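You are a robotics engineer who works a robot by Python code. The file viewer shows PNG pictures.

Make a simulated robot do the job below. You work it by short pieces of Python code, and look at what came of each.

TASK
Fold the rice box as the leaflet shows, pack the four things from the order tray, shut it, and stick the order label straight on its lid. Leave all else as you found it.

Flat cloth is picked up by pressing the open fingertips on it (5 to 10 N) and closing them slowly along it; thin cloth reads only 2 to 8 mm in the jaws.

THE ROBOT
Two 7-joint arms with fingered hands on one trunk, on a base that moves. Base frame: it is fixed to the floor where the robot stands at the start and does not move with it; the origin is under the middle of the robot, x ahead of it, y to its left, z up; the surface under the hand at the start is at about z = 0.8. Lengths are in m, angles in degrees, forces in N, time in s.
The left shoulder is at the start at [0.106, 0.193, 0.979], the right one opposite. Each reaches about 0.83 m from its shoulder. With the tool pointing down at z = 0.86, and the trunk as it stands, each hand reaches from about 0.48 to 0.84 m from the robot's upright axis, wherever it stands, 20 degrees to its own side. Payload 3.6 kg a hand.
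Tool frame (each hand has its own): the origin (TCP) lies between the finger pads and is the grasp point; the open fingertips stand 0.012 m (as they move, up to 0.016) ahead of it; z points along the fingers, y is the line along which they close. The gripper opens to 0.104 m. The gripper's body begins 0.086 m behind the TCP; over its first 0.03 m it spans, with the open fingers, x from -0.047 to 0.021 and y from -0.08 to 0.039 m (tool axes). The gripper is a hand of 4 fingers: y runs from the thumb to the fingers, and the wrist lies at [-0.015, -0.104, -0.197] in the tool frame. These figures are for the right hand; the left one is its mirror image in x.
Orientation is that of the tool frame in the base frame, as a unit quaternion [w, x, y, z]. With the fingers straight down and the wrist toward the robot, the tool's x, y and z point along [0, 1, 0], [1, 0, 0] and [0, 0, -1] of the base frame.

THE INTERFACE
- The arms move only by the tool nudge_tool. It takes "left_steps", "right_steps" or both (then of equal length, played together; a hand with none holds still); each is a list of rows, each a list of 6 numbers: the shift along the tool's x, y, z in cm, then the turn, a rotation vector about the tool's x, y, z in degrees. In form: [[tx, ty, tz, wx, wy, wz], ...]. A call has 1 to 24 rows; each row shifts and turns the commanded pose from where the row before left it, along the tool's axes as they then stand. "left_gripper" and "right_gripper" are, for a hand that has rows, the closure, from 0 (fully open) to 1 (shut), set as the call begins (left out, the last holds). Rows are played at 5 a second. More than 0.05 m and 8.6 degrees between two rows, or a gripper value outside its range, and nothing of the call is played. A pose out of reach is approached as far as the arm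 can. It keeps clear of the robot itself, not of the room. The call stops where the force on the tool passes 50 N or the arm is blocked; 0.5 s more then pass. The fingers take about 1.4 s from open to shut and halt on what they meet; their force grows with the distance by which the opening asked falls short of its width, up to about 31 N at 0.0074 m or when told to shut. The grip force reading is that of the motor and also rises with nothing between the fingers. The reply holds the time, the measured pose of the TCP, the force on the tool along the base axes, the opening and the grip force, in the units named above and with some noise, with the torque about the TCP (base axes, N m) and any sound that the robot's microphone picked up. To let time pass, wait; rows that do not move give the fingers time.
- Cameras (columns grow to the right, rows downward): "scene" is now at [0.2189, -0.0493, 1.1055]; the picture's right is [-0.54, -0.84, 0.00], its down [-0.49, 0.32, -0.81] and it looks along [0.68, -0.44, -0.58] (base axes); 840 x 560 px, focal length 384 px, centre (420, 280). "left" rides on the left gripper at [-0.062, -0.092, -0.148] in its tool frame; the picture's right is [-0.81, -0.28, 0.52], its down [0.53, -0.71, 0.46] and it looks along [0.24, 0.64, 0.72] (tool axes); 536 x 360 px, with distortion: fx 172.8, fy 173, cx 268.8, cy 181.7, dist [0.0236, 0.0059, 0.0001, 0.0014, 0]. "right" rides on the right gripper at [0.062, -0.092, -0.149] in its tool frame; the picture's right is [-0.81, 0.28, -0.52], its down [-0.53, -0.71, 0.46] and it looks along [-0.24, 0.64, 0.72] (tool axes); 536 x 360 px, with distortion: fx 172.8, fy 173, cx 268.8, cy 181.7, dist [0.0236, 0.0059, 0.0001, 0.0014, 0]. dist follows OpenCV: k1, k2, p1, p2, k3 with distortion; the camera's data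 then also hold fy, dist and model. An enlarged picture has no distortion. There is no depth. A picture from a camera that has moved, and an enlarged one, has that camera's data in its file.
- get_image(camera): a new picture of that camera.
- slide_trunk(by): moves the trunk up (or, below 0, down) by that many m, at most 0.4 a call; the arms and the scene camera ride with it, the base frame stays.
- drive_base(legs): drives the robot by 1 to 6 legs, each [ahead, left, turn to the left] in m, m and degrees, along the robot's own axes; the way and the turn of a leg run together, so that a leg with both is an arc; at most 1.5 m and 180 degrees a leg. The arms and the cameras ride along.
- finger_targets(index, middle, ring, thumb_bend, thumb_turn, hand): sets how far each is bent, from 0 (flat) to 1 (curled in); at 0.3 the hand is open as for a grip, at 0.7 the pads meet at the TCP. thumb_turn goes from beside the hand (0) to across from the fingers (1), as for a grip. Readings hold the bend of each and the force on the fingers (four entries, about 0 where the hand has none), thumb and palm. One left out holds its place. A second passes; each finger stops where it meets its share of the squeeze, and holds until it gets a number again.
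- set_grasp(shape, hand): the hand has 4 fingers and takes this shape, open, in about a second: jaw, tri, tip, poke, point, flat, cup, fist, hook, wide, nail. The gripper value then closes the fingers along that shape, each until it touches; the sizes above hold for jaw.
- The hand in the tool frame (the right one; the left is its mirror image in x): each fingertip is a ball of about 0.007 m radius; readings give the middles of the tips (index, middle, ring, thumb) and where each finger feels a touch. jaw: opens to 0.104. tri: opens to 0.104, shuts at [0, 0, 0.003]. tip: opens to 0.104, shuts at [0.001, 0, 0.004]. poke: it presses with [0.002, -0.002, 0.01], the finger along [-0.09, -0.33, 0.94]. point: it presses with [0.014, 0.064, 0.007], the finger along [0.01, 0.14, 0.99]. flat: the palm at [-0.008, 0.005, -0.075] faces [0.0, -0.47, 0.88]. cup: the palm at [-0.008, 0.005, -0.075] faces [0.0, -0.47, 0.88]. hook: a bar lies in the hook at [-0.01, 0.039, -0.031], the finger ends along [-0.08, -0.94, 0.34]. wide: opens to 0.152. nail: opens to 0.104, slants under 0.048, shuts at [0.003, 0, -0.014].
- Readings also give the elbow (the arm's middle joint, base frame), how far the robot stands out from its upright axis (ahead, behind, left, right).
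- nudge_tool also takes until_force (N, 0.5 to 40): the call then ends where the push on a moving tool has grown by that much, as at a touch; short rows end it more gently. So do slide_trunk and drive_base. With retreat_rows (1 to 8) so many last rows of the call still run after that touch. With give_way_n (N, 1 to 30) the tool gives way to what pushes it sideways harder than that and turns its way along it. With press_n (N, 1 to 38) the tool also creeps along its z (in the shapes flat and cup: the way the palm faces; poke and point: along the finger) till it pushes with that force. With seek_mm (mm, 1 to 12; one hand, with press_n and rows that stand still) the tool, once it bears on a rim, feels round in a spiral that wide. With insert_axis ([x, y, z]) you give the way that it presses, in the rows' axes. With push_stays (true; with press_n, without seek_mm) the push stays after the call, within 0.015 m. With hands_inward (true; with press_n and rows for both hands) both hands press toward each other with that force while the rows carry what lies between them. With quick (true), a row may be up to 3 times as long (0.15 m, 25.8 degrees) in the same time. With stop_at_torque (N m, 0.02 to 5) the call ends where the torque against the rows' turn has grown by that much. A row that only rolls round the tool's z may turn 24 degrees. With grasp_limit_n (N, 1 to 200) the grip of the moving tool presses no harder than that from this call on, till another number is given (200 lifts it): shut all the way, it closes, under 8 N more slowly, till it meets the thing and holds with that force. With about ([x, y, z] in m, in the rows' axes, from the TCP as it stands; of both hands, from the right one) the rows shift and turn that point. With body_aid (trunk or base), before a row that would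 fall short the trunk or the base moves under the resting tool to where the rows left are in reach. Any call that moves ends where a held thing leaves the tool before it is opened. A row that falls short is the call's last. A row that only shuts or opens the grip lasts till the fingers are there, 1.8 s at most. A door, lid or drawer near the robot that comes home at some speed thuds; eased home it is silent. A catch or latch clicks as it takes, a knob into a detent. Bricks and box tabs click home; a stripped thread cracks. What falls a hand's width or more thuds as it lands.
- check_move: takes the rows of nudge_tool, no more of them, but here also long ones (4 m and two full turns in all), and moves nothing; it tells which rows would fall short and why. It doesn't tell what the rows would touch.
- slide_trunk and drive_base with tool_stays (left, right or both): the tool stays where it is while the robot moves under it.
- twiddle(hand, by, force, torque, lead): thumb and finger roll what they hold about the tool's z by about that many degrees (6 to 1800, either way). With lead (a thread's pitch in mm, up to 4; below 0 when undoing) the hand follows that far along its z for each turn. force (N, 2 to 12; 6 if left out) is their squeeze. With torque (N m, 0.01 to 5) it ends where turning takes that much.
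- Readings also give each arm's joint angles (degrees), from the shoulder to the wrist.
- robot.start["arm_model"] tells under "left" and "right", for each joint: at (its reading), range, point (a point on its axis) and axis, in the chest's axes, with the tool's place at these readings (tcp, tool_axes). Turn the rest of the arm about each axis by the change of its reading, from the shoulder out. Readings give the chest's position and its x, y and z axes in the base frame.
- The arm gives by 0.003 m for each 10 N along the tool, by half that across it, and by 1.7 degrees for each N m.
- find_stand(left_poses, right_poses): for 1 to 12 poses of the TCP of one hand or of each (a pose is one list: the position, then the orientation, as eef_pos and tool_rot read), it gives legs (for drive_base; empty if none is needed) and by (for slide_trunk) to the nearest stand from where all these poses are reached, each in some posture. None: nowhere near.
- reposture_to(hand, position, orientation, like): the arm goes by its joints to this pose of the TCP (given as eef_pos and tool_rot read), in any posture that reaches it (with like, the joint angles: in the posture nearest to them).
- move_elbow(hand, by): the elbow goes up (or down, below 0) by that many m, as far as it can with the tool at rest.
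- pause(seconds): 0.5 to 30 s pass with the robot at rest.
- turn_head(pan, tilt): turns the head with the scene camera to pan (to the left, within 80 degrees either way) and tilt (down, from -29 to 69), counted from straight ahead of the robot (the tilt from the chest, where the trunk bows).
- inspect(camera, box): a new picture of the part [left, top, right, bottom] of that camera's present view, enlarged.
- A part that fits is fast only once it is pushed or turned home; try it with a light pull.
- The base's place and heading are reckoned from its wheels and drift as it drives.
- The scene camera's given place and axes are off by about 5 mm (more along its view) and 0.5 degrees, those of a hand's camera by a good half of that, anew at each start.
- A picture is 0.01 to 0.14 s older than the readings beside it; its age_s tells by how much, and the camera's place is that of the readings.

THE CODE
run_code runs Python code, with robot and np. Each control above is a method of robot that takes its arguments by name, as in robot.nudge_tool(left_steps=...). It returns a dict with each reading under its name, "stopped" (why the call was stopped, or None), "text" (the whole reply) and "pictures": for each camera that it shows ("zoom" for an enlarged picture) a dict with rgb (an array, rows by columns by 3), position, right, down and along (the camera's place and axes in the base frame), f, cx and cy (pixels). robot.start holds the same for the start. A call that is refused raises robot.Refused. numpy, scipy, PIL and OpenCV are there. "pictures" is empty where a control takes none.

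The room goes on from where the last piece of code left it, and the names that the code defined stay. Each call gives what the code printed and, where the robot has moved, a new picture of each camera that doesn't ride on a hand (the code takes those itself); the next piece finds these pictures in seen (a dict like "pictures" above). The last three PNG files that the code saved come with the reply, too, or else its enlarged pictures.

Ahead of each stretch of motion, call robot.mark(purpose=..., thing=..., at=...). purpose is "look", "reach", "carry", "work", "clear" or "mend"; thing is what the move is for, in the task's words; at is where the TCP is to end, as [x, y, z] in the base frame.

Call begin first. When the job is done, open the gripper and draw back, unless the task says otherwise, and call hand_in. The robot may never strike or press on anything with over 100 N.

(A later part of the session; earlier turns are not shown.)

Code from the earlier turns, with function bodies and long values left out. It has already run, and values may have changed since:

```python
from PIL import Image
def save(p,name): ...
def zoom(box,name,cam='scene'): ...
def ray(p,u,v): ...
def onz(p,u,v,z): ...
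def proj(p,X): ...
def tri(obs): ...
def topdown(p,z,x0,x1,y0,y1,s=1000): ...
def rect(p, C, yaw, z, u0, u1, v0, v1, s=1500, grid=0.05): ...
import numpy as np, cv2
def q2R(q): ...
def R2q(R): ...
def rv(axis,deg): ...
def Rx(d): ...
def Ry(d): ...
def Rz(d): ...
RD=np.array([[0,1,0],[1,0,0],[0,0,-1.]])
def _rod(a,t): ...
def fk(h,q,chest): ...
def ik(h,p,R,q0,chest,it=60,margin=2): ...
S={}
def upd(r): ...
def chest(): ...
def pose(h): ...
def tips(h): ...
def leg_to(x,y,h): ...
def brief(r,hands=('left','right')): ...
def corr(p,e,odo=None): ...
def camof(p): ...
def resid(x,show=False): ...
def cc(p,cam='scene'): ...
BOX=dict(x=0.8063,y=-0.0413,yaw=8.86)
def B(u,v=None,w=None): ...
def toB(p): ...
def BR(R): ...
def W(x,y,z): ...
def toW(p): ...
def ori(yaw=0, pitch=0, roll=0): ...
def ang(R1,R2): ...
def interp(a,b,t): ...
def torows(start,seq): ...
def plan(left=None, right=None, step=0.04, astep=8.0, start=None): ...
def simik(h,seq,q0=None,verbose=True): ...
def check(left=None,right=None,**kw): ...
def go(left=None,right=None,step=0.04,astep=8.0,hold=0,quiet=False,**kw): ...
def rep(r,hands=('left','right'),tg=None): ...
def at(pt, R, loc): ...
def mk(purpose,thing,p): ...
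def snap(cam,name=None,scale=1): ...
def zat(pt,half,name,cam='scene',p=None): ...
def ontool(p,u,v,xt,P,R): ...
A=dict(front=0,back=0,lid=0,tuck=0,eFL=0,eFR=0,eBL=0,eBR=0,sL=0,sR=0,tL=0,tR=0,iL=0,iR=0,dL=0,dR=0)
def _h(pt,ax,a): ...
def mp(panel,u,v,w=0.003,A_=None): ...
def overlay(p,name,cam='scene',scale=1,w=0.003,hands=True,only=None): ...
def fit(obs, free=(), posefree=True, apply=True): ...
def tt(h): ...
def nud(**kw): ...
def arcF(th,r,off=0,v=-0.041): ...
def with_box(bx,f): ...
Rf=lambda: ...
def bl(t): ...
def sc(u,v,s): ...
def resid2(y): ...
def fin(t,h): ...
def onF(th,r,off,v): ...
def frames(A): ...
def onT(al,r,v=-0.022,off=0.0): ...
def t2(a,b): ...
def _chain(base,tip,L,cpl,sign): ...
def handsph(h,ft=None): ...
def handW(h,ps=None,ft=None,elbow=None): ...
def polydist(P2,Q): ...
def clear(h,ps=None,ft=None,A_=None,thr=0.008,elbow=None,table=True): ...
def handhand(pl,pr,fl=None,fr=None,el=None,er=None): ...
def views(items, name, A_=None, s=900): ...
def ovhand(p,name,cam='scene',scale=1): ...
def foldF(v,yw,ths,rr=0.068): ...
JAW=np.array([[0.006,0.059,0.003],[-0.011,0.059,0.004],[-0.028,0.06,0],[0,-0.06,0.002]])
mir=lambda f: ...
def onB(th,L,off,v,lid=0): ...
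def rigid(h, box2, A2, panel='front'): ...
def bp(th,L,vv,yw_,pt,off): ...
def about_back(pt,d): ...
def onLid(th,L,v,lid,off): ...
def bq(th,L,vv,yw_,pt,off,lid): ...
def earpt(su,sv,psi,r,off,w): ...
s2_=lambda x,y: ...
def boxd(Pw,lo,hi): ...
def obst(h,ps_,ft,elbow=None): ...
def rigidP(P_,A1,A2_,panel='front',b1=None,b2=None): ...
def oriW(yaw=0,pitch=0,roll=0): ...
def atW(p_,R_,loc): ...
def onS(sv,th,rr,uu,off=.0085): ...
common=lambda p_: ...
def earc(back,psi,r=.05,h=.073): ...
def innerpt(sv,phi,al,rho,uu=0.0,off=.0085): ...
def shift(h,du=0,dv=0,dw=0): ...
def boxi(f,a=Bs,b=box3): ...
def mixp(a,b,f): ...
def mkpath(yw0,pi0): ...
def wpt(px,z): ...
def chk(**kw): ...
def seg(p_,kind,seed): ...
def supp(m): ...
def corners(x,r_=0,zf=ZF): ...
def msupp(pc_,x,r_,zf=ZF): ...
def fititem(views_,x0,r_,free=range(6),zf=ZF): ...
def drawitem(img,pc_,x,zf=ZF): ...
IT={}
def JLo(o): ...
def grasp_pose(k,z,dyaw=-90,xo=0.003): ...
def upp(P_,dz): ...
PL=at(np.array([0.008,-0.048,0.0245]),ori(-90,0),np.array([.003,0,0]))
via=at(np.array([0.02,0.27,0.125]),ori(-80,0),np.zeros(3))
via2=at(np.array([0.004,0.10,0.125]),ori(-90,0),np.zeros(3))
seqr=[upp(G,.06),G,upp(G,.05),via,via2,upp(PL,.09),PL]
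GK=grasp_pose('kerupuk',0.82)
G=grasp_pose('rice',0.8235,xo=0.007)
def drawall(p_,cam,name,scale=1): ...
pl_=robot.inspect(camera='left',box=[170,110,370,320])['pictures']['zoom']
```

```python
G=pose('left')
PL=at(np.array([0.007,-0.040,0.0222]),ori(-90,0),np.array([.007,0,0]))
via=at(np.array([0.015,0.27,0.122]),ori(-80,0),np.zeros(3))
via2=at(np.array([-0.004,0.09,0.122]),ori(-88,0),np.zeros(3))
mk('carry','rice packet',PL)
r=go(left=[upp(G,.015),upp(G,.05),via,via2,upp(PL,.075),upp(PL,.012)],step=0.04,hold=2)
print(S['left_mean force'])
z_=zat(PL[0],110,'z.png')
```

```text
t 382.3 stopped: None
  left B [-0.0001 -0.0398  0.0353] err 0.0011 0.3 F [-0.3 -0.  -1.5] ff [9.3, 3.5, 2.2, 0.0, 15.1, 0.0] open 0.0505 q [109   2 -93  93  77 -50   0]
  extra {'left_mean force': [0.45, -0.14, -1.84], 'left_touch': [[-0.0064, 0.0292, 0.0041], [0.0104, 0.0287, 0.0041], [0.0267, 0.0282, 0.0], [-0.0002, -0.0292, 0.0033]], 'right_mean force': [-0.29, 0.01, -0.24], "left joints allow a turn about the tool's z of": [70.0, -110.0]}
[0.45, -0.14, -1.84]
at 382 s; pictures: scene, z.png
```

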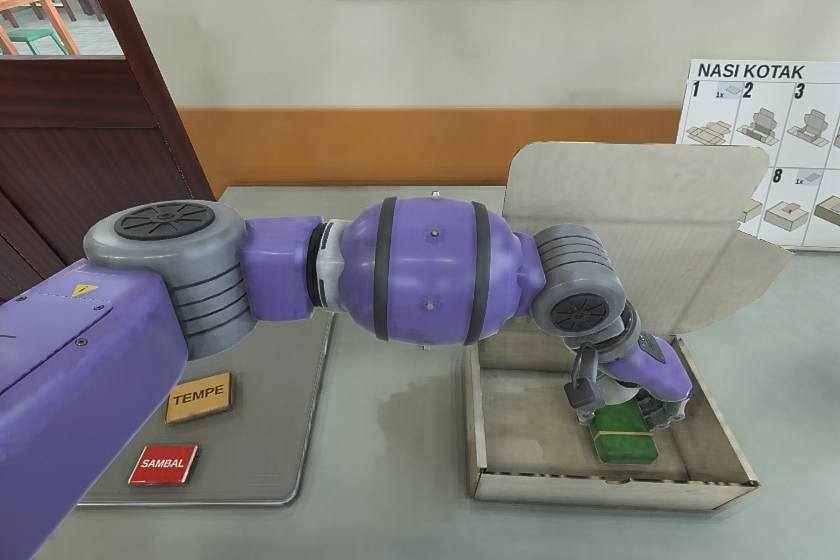

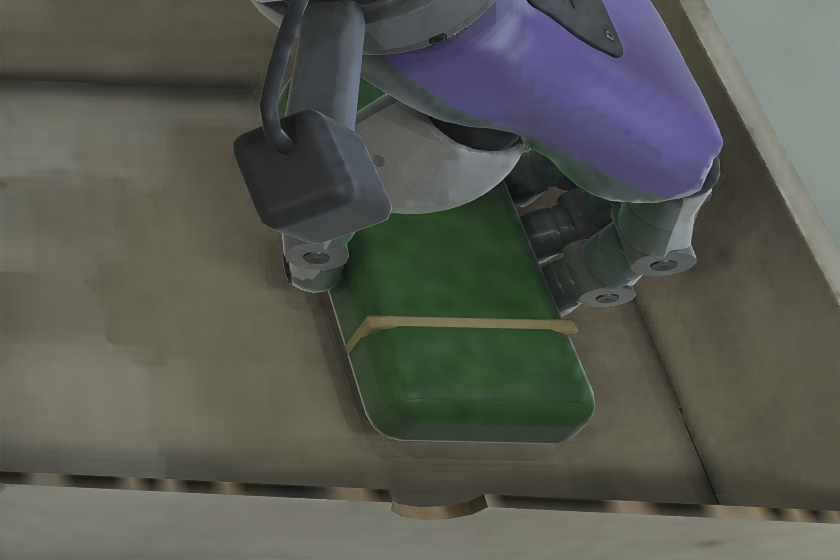

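```python
r=go(left=[upp(pose('left'),-.017)],step=0.004,until_force=2.5)
p0=pose('left'); print(np.round(toB(p0[0]),4))
GK=grasp_pose('kerupuk',0.8145,xo=0.006)
via=at(np.array([0.015,0.27,0.115]),ori(-80,0),np.zeros(3))
via2=at(np.array([-0.004,0.09,0.115]),ori(-88,0),np.zeros(3))
mk('clear','rice packet, let go',upp(p0,.08))
r=go(left=[p0,upp(p0,.0005),upp(p0,.001),upp(p0,.03),upp(p0,.075)],step=0.04,left_gripper=0.30)
mk('reach','kerupuk packet',GK)
r=go(left=[via2,via,upp(GK,.05),upp(GK,.012)],step=0.045,left_gripper=0.2)
z_=zat(GK[0],70,'z.png')
pl_=robot.inspect(camera='left',box=[170,110,370,320])['pictures']['zoom']; save(pl_,'l0.png')
print(np.round(tips('left'),4))
```

```text
t 384.1 stopped: stopped in row 5 (left hand): the force on the tool changed by as much as was asked; the commanded pose now lies on the row's line, as far along as the tool got
  left B [-0.0006 -0.0404  0.0208] err 0.0026 0.2 F [ 0.1  0.3 -1.7] ff [9.3, 3.8, 2.2, 0.1, 15.1, 0.0] open 0.0505 q [107   2 -94  92  76 -50   0]
  extra {'left_touch': [[-0.0061, 0.0291, 0.0043], [0.0112, 0.0285, 0.0039], [0.0263, 0.0277, 0.0005], [-0.0014, -0.0289, 0.0027]], "left joints allow a turn about the tool's z of": [70.0, -110.0], 'stopped in row 5 (left hand)': "the force on the tool changed by as much as was asked; the commanded pose now lies on the row's line, as far along as the tool got"}
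[-0.0006 -0.0404  0.0208]
t 386.5 stopped: None
  left B [-0.     -0.0398  0.0962] err 0.0009 0.0 F [-0.2 -0.5  0.1] ff [0.0, 0.0, 0.0, 0.0, 0.1, 0.1] open 0.0751 q [114   2 -87  96  82 -56   2]
  extra {"left joints allow a turn about the tool's z of": [70.0, -110.0]}
t 390.2 stopped: None
  left B [0.1662 0.5347 0.0225] err 0.0041 0.5 F [ 0.  -0.5 -0.2] ff [0.1, 0.0, 0.0, 0.0, 0.0, 0.0] open 0.0847 q [103  59 -79  63 119 -67 -73]
  extra {"left joints allow a turn about the tool's z of": [40.0, -220.0]}
[[1.0789 0.3831 0.8181]
 [1.0966 0.3827 0.8185]
 [1.1118 0.3803 0.8221]
 [1.0883 0.4802 0.8198]]
at 390 s; pictures: scene, z.png, l0.png
```

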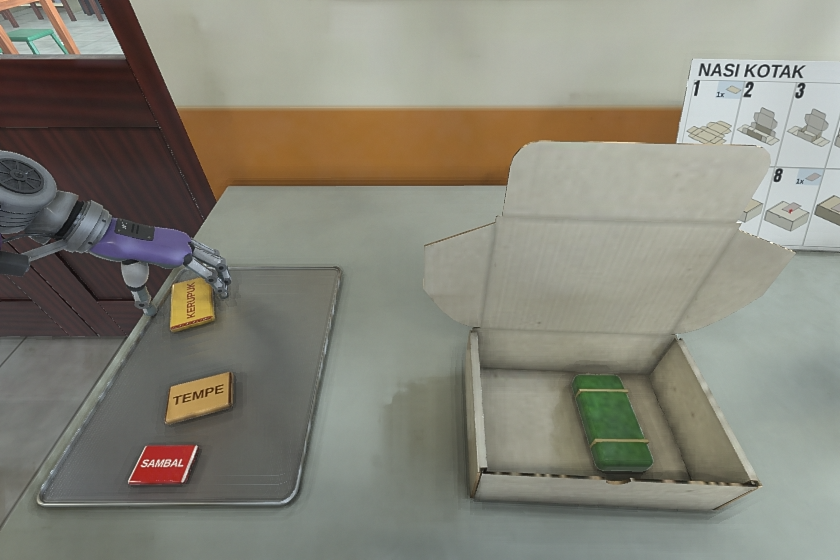

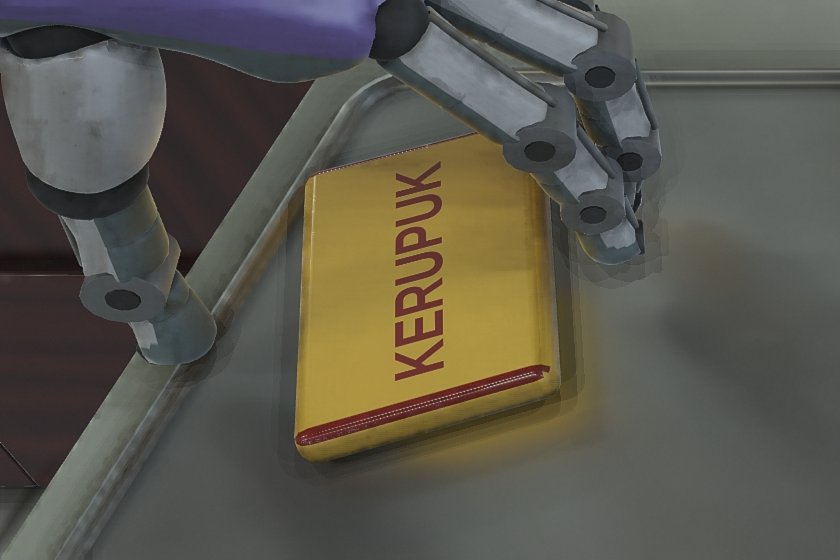

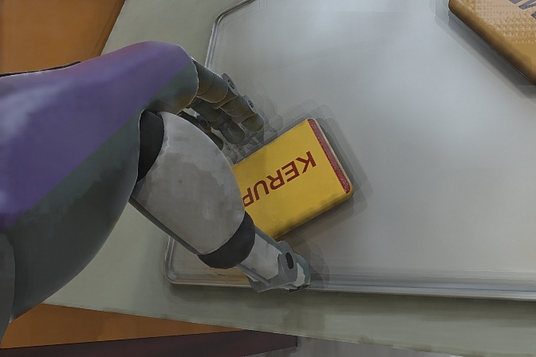

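```python
import inspect as _i
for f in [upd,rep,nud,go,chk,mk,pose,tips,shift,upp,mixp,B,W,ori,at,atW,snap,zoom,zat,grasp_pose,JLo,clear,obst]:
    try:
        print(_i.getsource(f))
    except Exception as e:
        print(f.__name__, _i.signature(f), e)
print(IT, BOX, A)
print(pose('left'), GK)
p=snap('scene','s.png',2); l=snap('left','l.png',2)
```

```text
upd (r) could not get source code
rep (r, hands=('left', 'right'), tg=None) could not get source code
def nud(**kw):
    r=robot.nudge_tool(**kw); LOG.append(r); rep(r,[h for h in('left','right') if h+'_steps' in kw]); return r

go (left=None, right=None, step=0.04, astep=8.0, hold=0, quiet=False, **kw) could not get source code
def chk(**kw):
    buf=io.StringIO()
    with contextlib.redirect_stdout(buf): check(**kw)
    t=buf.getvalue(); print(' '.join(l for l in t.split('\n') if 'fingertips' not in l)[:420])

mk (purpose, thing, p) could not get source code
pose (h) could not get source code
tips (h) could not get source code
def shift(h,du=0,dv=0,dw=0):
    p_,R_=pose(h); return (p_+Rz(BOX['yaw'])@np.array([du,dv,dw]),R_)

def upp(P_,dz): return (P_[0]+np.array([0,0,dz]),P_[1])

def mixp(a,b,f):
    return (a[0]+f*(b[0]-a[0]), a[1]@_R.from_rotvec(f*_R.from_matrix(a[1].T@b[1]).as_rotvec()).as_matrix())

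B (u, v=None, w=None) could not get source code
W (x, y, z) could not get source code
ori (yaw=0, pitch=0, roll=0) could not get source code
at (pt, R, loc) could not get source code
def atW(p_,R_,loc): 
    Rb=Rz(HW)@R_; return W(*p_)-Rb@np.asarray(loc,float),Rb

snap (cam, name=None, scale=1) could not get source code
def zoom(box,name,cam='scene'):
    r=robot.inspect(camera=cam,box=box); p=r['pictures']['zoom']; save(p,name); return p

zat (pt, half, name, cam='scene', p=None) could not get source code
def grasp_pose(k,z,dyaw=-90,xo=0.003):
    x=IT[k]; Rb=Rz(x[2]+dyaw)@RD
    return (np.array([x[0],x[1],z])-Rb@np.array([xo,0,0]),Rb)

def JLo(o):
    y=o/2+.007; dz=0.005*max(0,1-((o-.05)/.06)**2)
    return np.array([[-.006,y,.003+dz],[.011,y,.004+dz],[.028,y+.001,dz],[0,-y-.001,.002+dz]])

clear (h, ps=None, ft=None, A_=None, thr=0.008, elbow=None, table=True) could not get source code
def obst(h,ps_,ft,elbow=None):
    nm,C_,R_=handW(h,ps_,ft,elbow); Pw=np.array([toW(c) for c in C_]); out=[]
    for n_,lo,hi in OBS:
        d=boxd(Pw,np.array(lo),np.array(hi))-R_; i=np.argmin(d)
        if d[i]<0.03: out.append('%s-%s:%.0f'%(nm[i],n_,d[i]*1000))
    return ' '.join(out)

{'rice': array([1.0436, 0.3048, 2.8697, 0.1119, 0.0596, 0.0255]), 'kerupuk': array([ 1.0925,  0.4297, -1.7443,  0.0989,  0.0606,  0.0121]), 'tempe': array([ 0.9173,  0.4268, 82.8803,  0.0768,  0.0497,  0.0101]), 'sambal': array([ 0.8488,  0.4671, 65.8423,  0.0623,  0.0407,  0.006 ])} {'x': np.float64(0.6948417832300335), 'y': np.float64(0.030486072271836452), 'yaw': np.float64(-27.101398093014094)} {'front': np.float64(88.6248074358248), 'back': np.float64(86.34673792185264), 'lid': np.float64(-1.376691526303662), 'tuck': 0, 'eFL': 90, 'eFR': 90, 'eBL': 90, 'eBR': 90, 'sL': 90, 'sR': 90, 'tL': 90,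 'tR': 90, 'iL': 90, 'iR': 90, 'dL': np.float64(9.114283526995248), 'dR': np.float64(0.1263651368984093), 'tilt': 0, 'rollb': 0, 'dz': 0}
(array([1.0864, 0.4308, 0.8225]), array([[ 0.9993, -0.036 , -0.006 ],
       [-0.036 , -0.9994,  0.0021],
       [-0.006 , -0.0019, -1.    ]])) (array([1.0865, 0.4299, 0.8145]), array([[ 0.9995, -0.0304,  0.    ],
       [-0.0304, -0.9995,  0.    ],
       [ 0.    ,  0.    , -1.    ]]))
at 390 s; pictures: s.png, l.png
```

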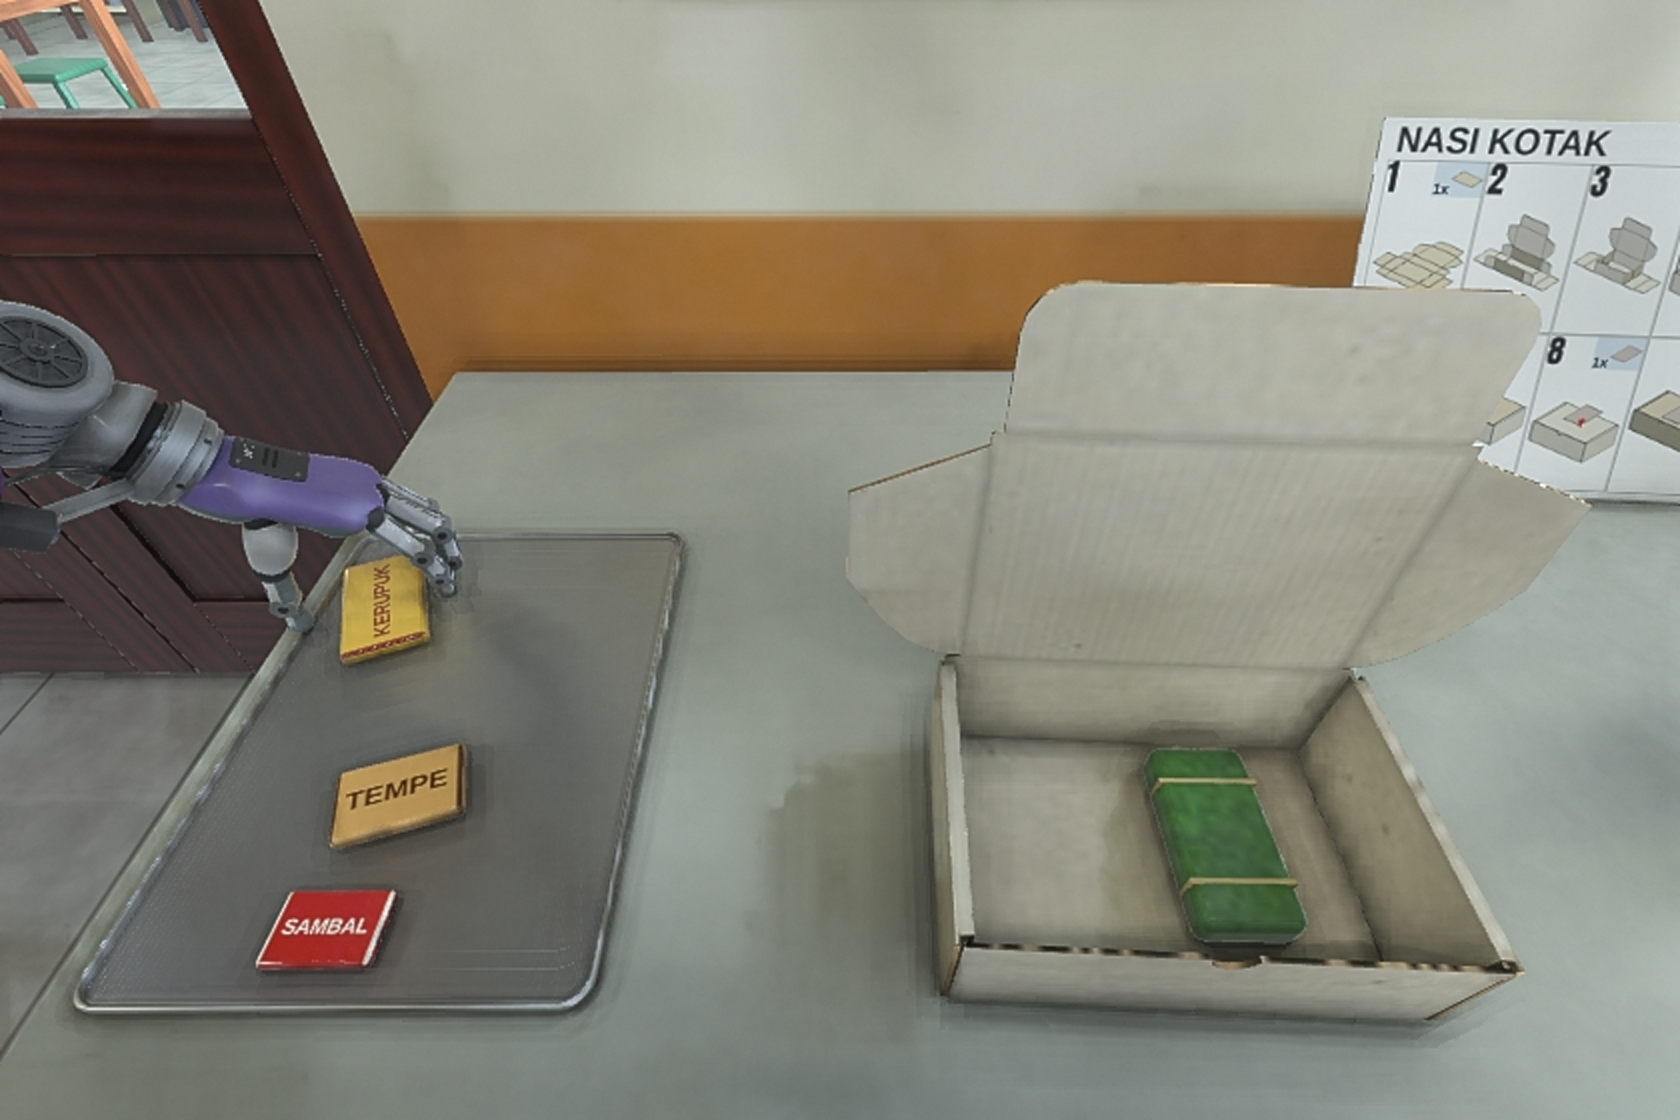

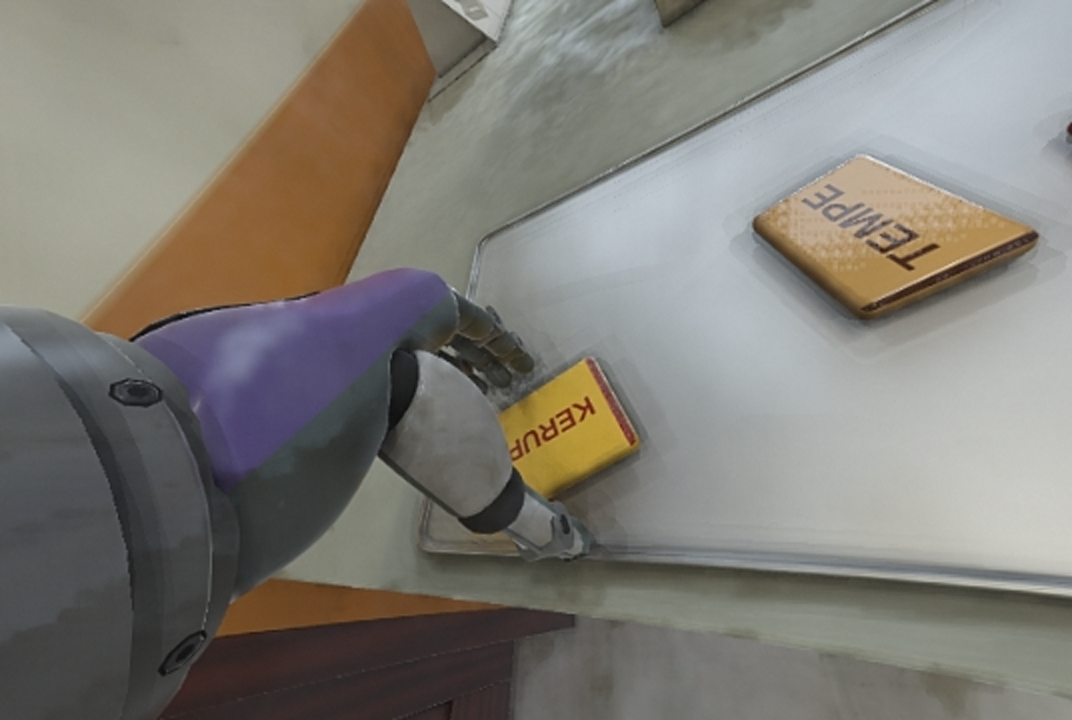

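```python
print(tips('left'))
print({k:v for k,v in S.items() if k not in('pictures','text')} if isinstance(S,dict) else type(S))
z=zoom([120,240,270,340],'z1.png')
zl=zoom([200,150,350,300],'z2.png','left')
```

```text
[[1.0789 0.3831 0.8181]
 [1.0966 0.3827 0.8185]
 [1.1118 0.3803 0.8221]
 [1.0883 0.4802 0.8198]]
{'stopped': None, 'time': 390.2, 'left_eef_pos': [1.0864, 0.4308, 0.8225], 'left_tool_rot': [-0.001, 1.0, -0.018, -0.003], 'left_ft_force': [-0.2, -0.5, -0.2], 'left_torque': [0.01, 0.02, 0.0], 'left_opening': 0.0847, 'left_finger_force': 0.1, 'left_shape': 'jaw', 'left_bend': [0.38, 0.38, 0.38, 0.37, 0.99], 'left_finger forces': [0.1, 0.0, 0.0, 0.0, 0.0, 0.0], 'left_fingertips': [[-0.0058, 0.0479, 0.0043], [0.0119, 0.0477, 0.0038], [0.0272, 0.0496, 0.0001], [0.0001, -0.0494, 0.0028]], 'left_joint angles': [102.9, 58.6, -78.9, 63.0, 119.2, -67.3, -72.9], 'left_elbow': [0.8432, 0.648, 1.0659], 'right_eef_pos': [0.5217, -0.2069, 0.9319], 'right_tool_rot': [0.003, 0.341, 0.94, -0.002], 'right_ft_force': [-0.3, 0.2, 0.0], 'right_torque': [0.01, 0.01, -0.01], 'right_opening': 0.0989, 'right_finger_force': 0.1, 'right_shape': 'jaw', 'right_bend': [0.3, 0.3, 0.3, 0.33, 0.97], 'right_finger forces': [0.0, 0.1, 0.1, 0.1, 0.0, 0.1], 'right_fingertips': [[0.006, 0.058, 0.0031], [-0.011, 0.0593, 0.0033], [-0.0283, 0.0599, 0.0004], [0.0017, -0.0586, 0.0021]], 'right_joint angles': [105.8, 103.5, -76.9, 95.2, 130.3, -83.7, -86.2], 'right_elbow': [0.2383, -0.1147, 1.1392], 'trunk travel left (down, up)': [-0.354, 0.182], 'robot x, y, heading': [0.4225, 0.3532, -25.1], 'stands out': [0.631, 0.273, 0.547, 0.647], 'chest position': [0.4768, 0.3288, 1.1306], 'chest axes': [[0.7717, -0.3642, -0.5214], [0.4268, 0.9043, 0.0], [0.4715, -0.2226, 0.8533]], 'head pan, tilt': [0.1, 45.1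], "left joints allow a turn about the tool's z of": [40.0, -220.0], "right joints allow a turn about the tool's z of": [180.0, -150.0], 'left_mean force': [0.45, -0.14, -1.84], 'right_mean force': [-0.29, 0.01, -0.24], 'right_touch': [None, [-0.0069, 0.066, 0.0101], None, [0.0085, -0.0222, -0.0689]], 'left_still pressing with': 11, 'left_touch': [[-0.0061, 0.0291, 0.0043], [0.0112, 0.0285, 0.0039], [0.0263, 0.0277, 0.0005], [-0.0014, -0.0289, 0.0027]], 'stopped in row 7 (right hand)': 'the held thing left the tool; the commanded pose is now the measured one', 'right_still pressing with': 15, 'left hand out of reach, approached as far as the arm can': 'row 6 (row 6: the arm is stretched; short by 0.006 m and 0.0 degrees)', 'heard': 'click, click, click, click', 'stopped in row 5 (left hand)': "the force on the tool changed by as much as was asked; the commanded pose now lies on the row's line, as far along as the tool got"}
at 390 s; pictures: z1.png, z2.png
```

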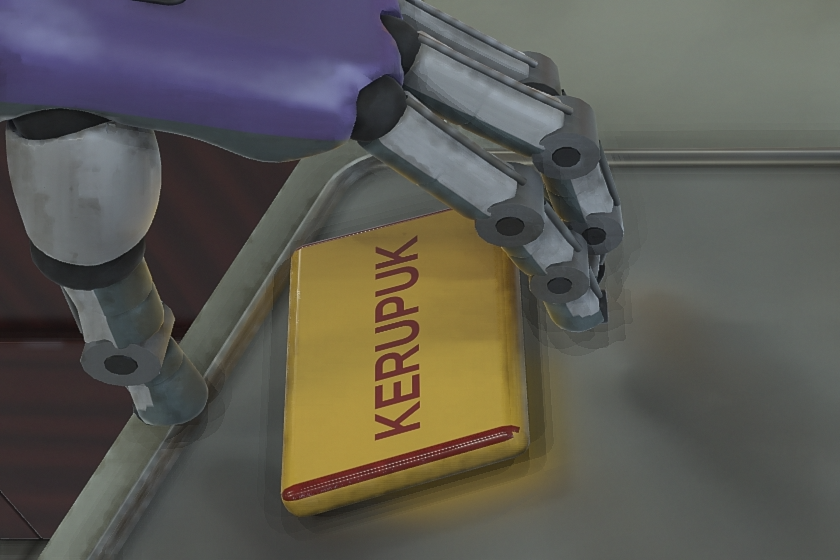

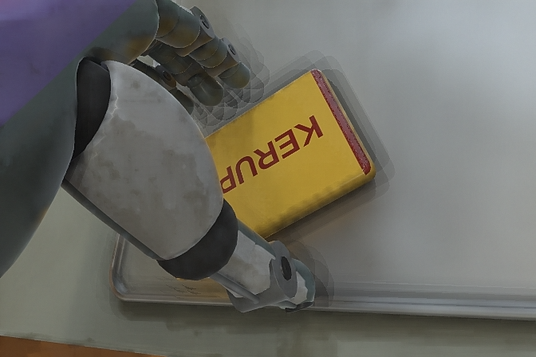

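```python
P,Rm=pose('left')
zc=cc(z,'scene'); zlc=cc(zl,'left')
def tl(X): return np.round(Rm.T@(np.asarray(X)-P),4)
print('scene')
for nm,(u,v,h) in {'k nearL':(284,497,.8146),'k nearR':(520,430,.8146),'k farL':(297,247,.8146),'rim1':(95,540,.812),'rim2':(225,350,.812),'rim3':(300,232,.812),'rimfoot':(108,555,.8025)}.items():
    print(nm,tl(onz(zc,u,v,h)))
print('left')
for nm,(u,v,h) in {'k nearR':(315,69,.8146),'k nearL':(372,170,.8146),'k L':(270,228,.8146),'rim1':(350,312,.812),'rim2':(500,318,.812),'rim3':(150,300,.812),'foot1':(400,290,.8025),'foot2':(150,280,.8025)}.items():
    print(nm,tl(onz(zlc,u,v,h)))
for t in tips('left'): print(np.round(proj(zc,t)),np.round(proj(zlc,t)))
```

```text
scene
k nearL [-0.0444 -0.0253  0.0082]
k nearR [-0.0438  0.0304  0.0081]
k farL [ 0.052  -0.0257  0.0076]
rim1 [-0.0384 -0.0695  0.0109]
rim2 [ 0.0196 -0.0434  0.0105]
rim3 [ 0.0615 -0.0263  0.0102]
rimfoot [-0.035  -0.0713  0.0203]
left
k nearR [-0.0392  0.0259  0.0081]
k nearL [-0.0404 -0.028   0.0082]
k L [ 0.0056 -0.0289  0.0079]
rim1 [-0.0116 -0.0656  0.0107]
rim2 [-0.0521 -0.0821  0.011 ]
rim3 [ 0.0709 -0.0306  0.0101]
foot1 [-0.0279 -0.0643  0.0203]
foot2 [ 0.0779 -0.0185  0.0196]
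[580. 303.] [239.  71.]
[575. 259.] [211.  89.]
[575. 213.] [182.  99.]
[181. 388.] [293. 274.]
at 390 s; pictures: none, as the robot has not moved
```

```python
P,Rm=pose('left')
G1=(GK[0]+GK[1]@np.array([0,0.0015,0]),GK[1])
G1=(np.array([G1[0][0],G1[0][1],0.8150]),G1[1])
mk('reach','kerupuk',G1)
r=go(left=[upp(G1,0.0065),upp(G1,0.006),upp(G1,0.003),G1],left_gripper=0.325,until_force=2.5)
print(tips('left'),S['left_opening'],S['left_finger forces'])
z=zoom([120,240,270,340],'z1.png')
zl=zoom([200,150,350,300],'z2.png','left')
```

```text
t 391.5 stopped: None
  left B [0.1682 0.5323 0.0169] err 0.0021 0.3 F [-0.8 -0.2  0.1] ff [0.0, 0.0, 0.1, 0.0, 0.1, 0.0] open 0.0716 q [102  59 -79  64 119 -66 -73]
  extra {"left joints allow a turn about the tool's z of": [40.0, -220.0]}
[[1.08   0.386  0.813 ]
 [1.0969 0.3853 0.8132]
 [1.1125 0.3843 0.8163]
 [1.0886 0.47   0.8142]] 0.0716 [0.0, 0.0, 0.1, 0.0, 0.1, 0.0]
at 391 s; pictures: scene, z1.png, z2.png
```

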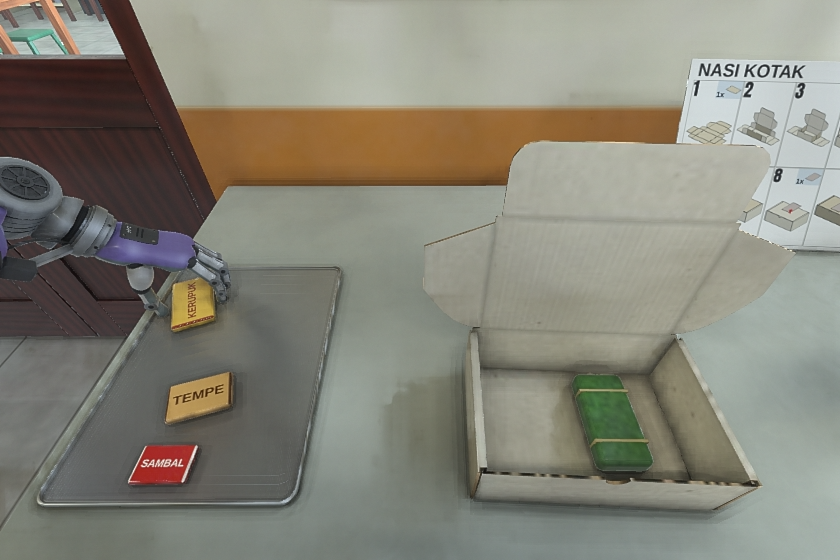

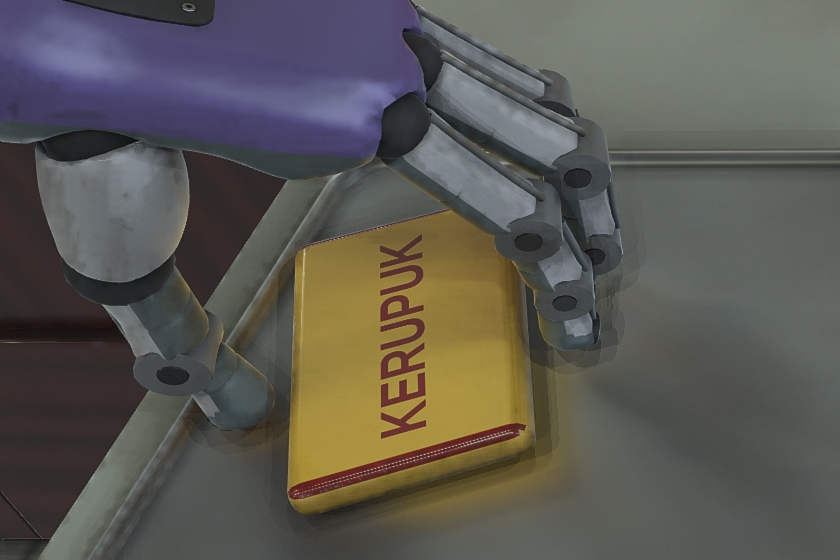

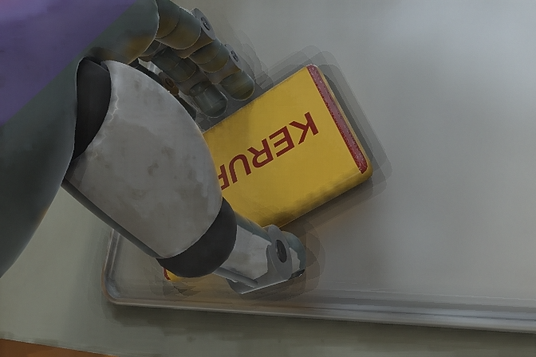

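```python
G2=upp(G1,-0.0028)
r=go(left=[G2],until_force=2.0)
print(tips('left'))
r=nud(left_steps=[[0]*6]*3,left_gripper=0.62,grasp_limit_n=6)
print(tips('left'),S['left_opening'],S['left_finger forces'],S['left_finger_force'],S.get('left_touch'))
z=zoom([120,240,270,340],'z1.png')
zl=zoom([200,150,350,300],'z2.png','left')
```

```text
t 392.4 stopped: stopped in row 1 (left hand): the force on the tool changed by as much as was asked; the commanded pose now lies on the row's line, as far along as the tool got
  left B [0.168  0.5312 0.0154] err 0.0036 0.3 F [-0.2  1.1  2.2] ff [0.7, 0.1, 0.0, 0.0, 2.3, 0.1] open 0.0607 q [102  58 -78  64 119 -66 -73]
  extra {'left_touch': [[-0.0069, 0.0313, 0.0042], None, None, [-0.0032, -0.0349, 0.009]], "left joints allow a turn about the tool's z of": [40.0, -220.0], 'stopped in row 1 (left hand)': "the force on the tool changed by as much as was asked; the commanded pose now lies on the row's line, as far along as the tool got"}
[[1.0793 0.3902 0.8112]
 [1.0963 0.3874 0.8115]
 [1.1118 0.3834 0.8148]
 [1.0877 0.4608 0.812 ]]
t 393.2 stopped: None
  left B [0.1681 0.5302 0.016 ]  F [ 0.2 -1.   1. ] ff [3.5, 2.1, 0.5, 0.0, 4.9, 0.1] open 0.0546 q [102  58 -78  64 119 -66 -73]
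  extra {'left_mean force': [-0.05, 0.04, 1.2], 'left_touch': [[-0.0065, 0.0315, 0.007], [0.011, 0.0292, 0.0052], [0.0275, 0.0284, 0.0012], [0.0002, -0.0276, 0.003]], 'right_mean force': [0.13, 0.14, -0.06], "left joints allow a turn about the tool's z of": [40.0, -220.0]}
[[1.0787 0.391  0.8116]
 [1.0961 0.3904 0.8119]
 [1.1122 0.3896 0.8162]
 [1.0873 0.4599 0.8126]] 0.0546 [3.5, 2.1, 0.5, 0.0, 4.9, 0.1] 6.3 [[-0.0065, 0.0315, 0.007], [0.011, 0.0292, 0.0052], [0.0275, 0.0284, 0.0012], [0.0002, -0.0276, 0.003]]
at 393 s; pictures: scene, z1.png, z2.png
```

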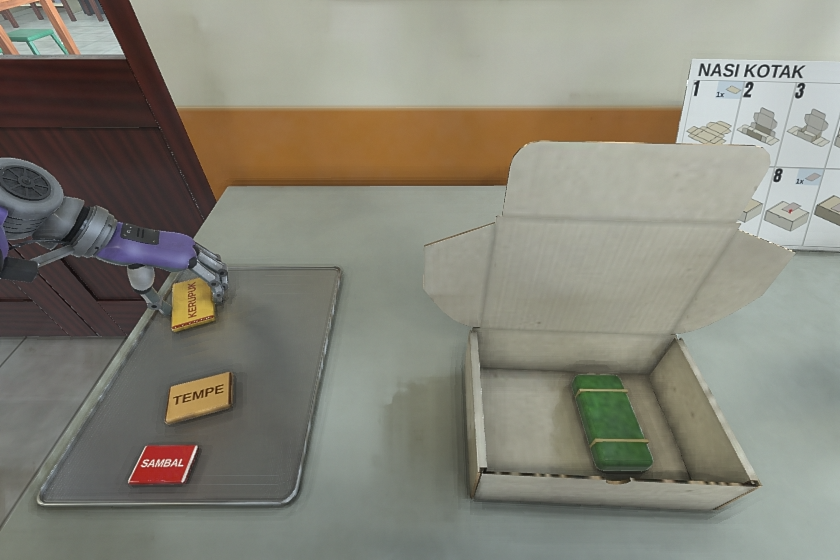

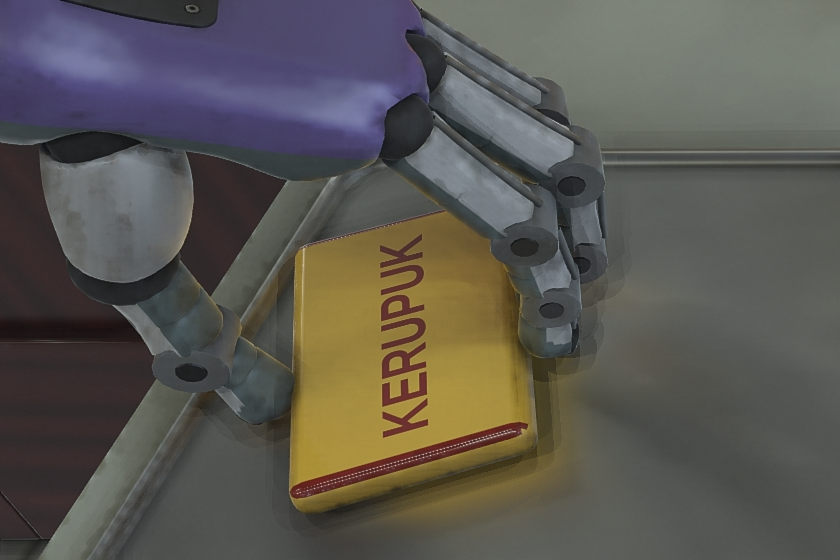

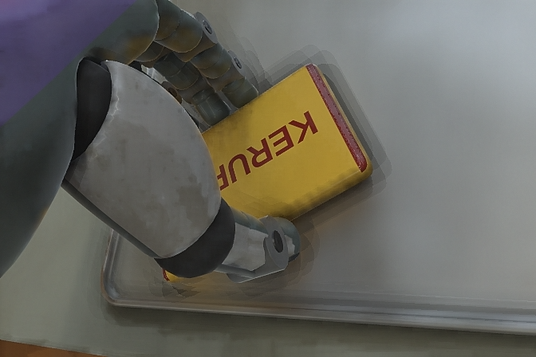

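```python
p=snap('scene'); overlay(p,'ov.png','scene',2)
P,Rm=pose('left')
# item centre in tool frame
kc=Rm.T@(np.array([IT['kerupuk'][0],IT['kerupuk'][1],0.8025])-P); print(kc)
kc=np.array([0.005,0.0005,0.0135])
def Bp(u,v,w,yaw,loc=(0,0,0)): return at((u,v,w),ori(yaw),loc)
PK=Bp(0.007,0.047,0.003,-90,kc)
print(toB(PK[0]))
ft=JLo(0.056)
path=[upp((P,Rm),0.03),Bp(0.11,0.45,0.10,-70),Bp(0.015,0.27,0.122,-80),Bp(-0.004,0.09,0.122,-90),upp(PK,0.09),upp(PK,0.02),PK]
for q in path: print(np.round(toB(q[0]),3),clear('left',q,ft))
print(clear('left',PK,JLo(0.075)))
chk(left=path)
```

```text
[ 0.0063 -0.0041  0.0135]
[0.002  0.0475 0.0165]
[0.168 0.53  0.046] 
[0.11 0.45 0.1 ] 
[0.015 0.27  0.122] 
[-0.004  0.09   0.122] 
[0.002 0.048 0.106] 
[0.002 0.048 0.036] 
[0.002 0.048 0.016] middletip-base:-2 indextip-base:-1 thumbtip-base:-0 middletip-table:1 indextip-table:2 ringtip-base:2 wrist-dL:2 thumbtip-table:3 ringtip-table:5
middletip-base:-2 indextip-base:-1 thumbtip-base:0 middletip-table:1 indextip-table:2 ringtip-base:2 wrist-dL:2 thumbtip-table:3 ringtip-table:5
left rows 20 worst [0. 0. 1.] q [107  18 -94 106  77 -49  -4] elbowW [0.3729 0.2608 1.0413] every row is in reach
at 393 s; pictures: scene, ov.png
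```

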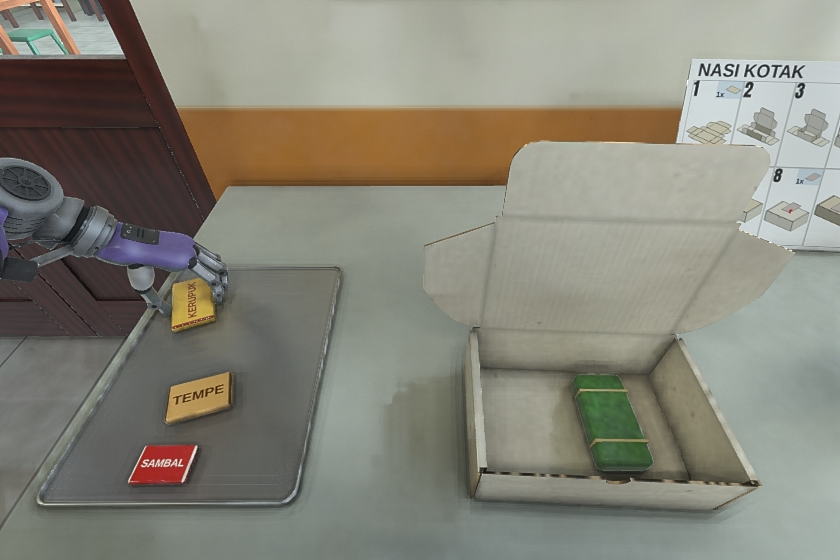

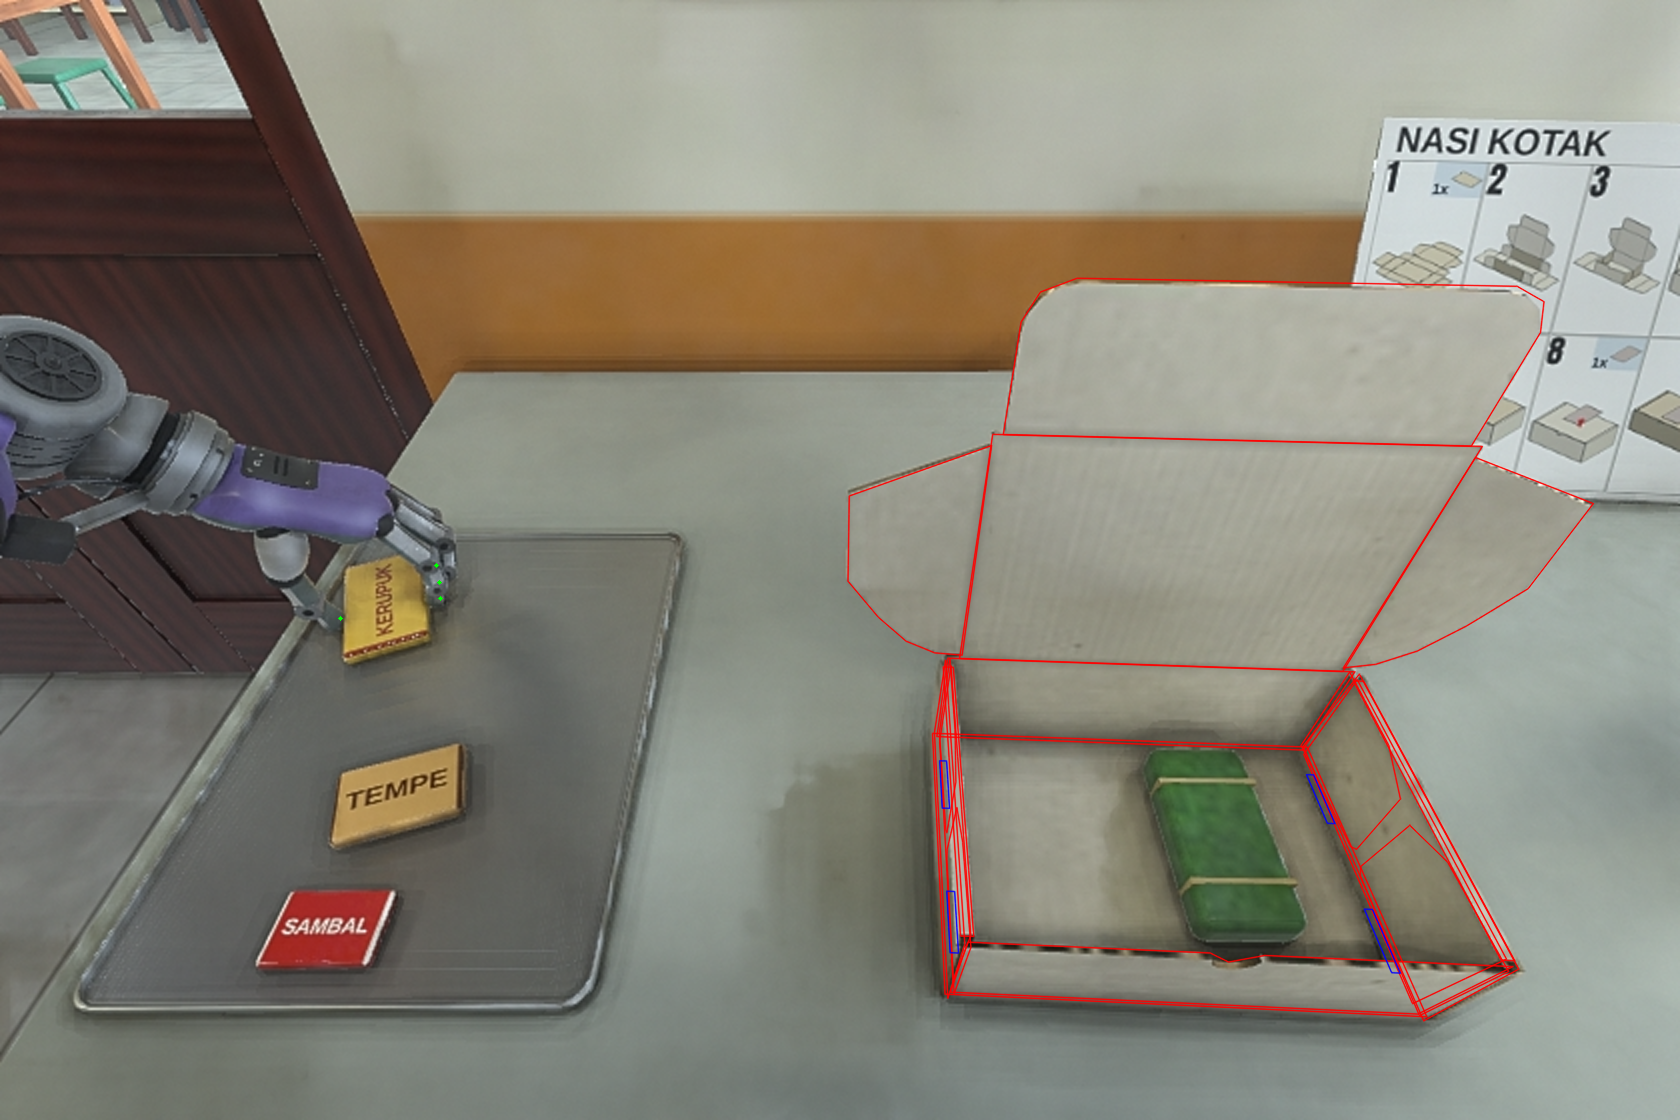

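```python
PK=Bp(0.006,0.046,0.003,-85,kc)
path=[upp((P,Rm),0.008),upp((P,Rm),0.03),Bp(0.11,0.45,0.10,-70),Bp(0.015,0.27,0.122,-80),Bp(-0.002,0.09,0.122,-85),upp(PK,0.085),upp(PK,0.035)]
print(clear('left',PK,JLo(0.075)))
mk('carry','kerupuk',PK)
r=go(left=path)
print(S['left_opening'],S['left_finger forces'])
l=snap('left','l.png',2)
```

```text
middletip-base:-2 indextip-base:-1 thumbtip-base:0 middletip-table:1 indextip-table:2 ringtip-base:2 thumbtip-table:3 ringtip-table:5
t 397.7 stopped: None
  left B [0.0006 0.0492 0.0528] err 0.0034 0.3 F [ 0.2 -0.2  0.2] ff [2.9, 2.4, 0.3, 0.0, 5.7, 0.1] open 0.0543 q [111  18 -92 110  74 -52   7]
  extra {'left_touch': [[-0.0061, 0.0302, 0.0042], [0.0111, 0.0292, 0.0037], None, [-0.0004, -0.0281, 0.0031]], "left joints allow a turn about the tool's z of": [170.0, -160.0]}
0.0543 [2.9, 2.4, 0.3, 0.0, 5.7, 0.1]
at 398 s; pictures: scene, l.png
```

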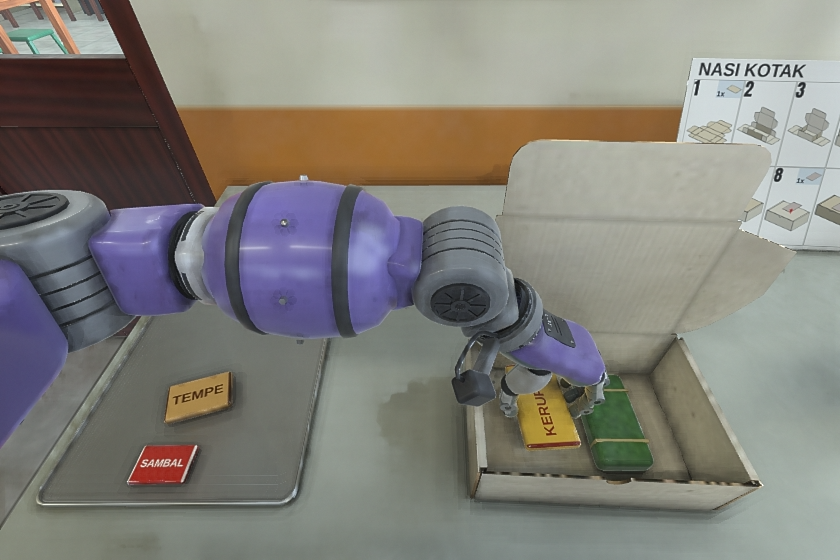

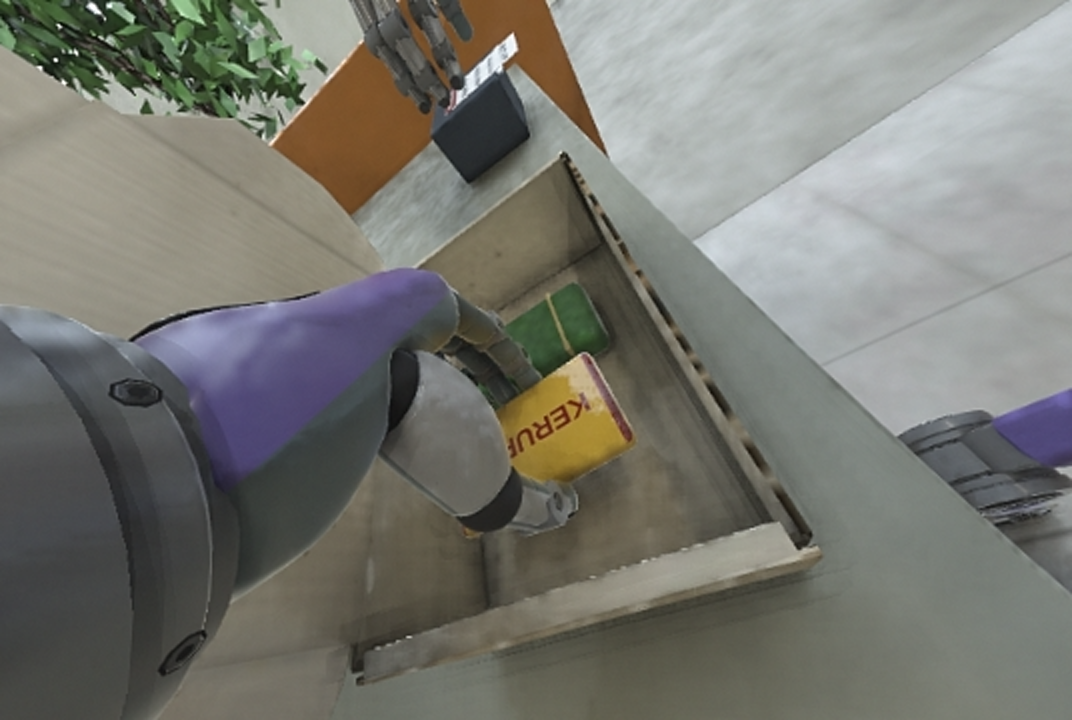

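```python
PK2=Bp(0.007,0.048,0.003,-85,kc)
r=go(left=[upp(PK2,0.006),upp(PK2,-0.003)],until_force=2.0)
print(np.round([toB(t) for t in tips('left')],4))
```

```text
t 400.1 stopped: stopped in row 2 (left hand): the force on the tool changed by as much as was asked; the commanded pose now lies on the row's line, as far along as the tool got
  left B [0.0017 0.0453 0.0154] err 0.0034 0.4 F [ 0.2 -0.6 -0.5] ff [3.6, 2.8, 0.4, 0.0, 5.6, 0.1] open 0.0539 q [106  18 -94 107  71 -50   4]
  extra {'left_touch': [[-0.0062, 0.0299, 0.0063], [0.0112, 0.0292, 0.0039], [0.0272, 0.0287, 0.0015], [-0.0003, -0.0298, 0.0031]], "left joints allow a turn about the tool's z of": [170.0, -160.0], 'stopped in row 2 (left hand)': "the force on the tool changed by as much as was asked; the commanded pose now lies on the row's line, as far along as the tool got"}
[[-0.0015  0.0113  0.0111]
 [ 0.0156  0.0111  0.0111]
 [ 0.0317  0.012   0.0153]
 [-0.0007  0.0794  0.0132]]
at 400 s; pictures: scene
```

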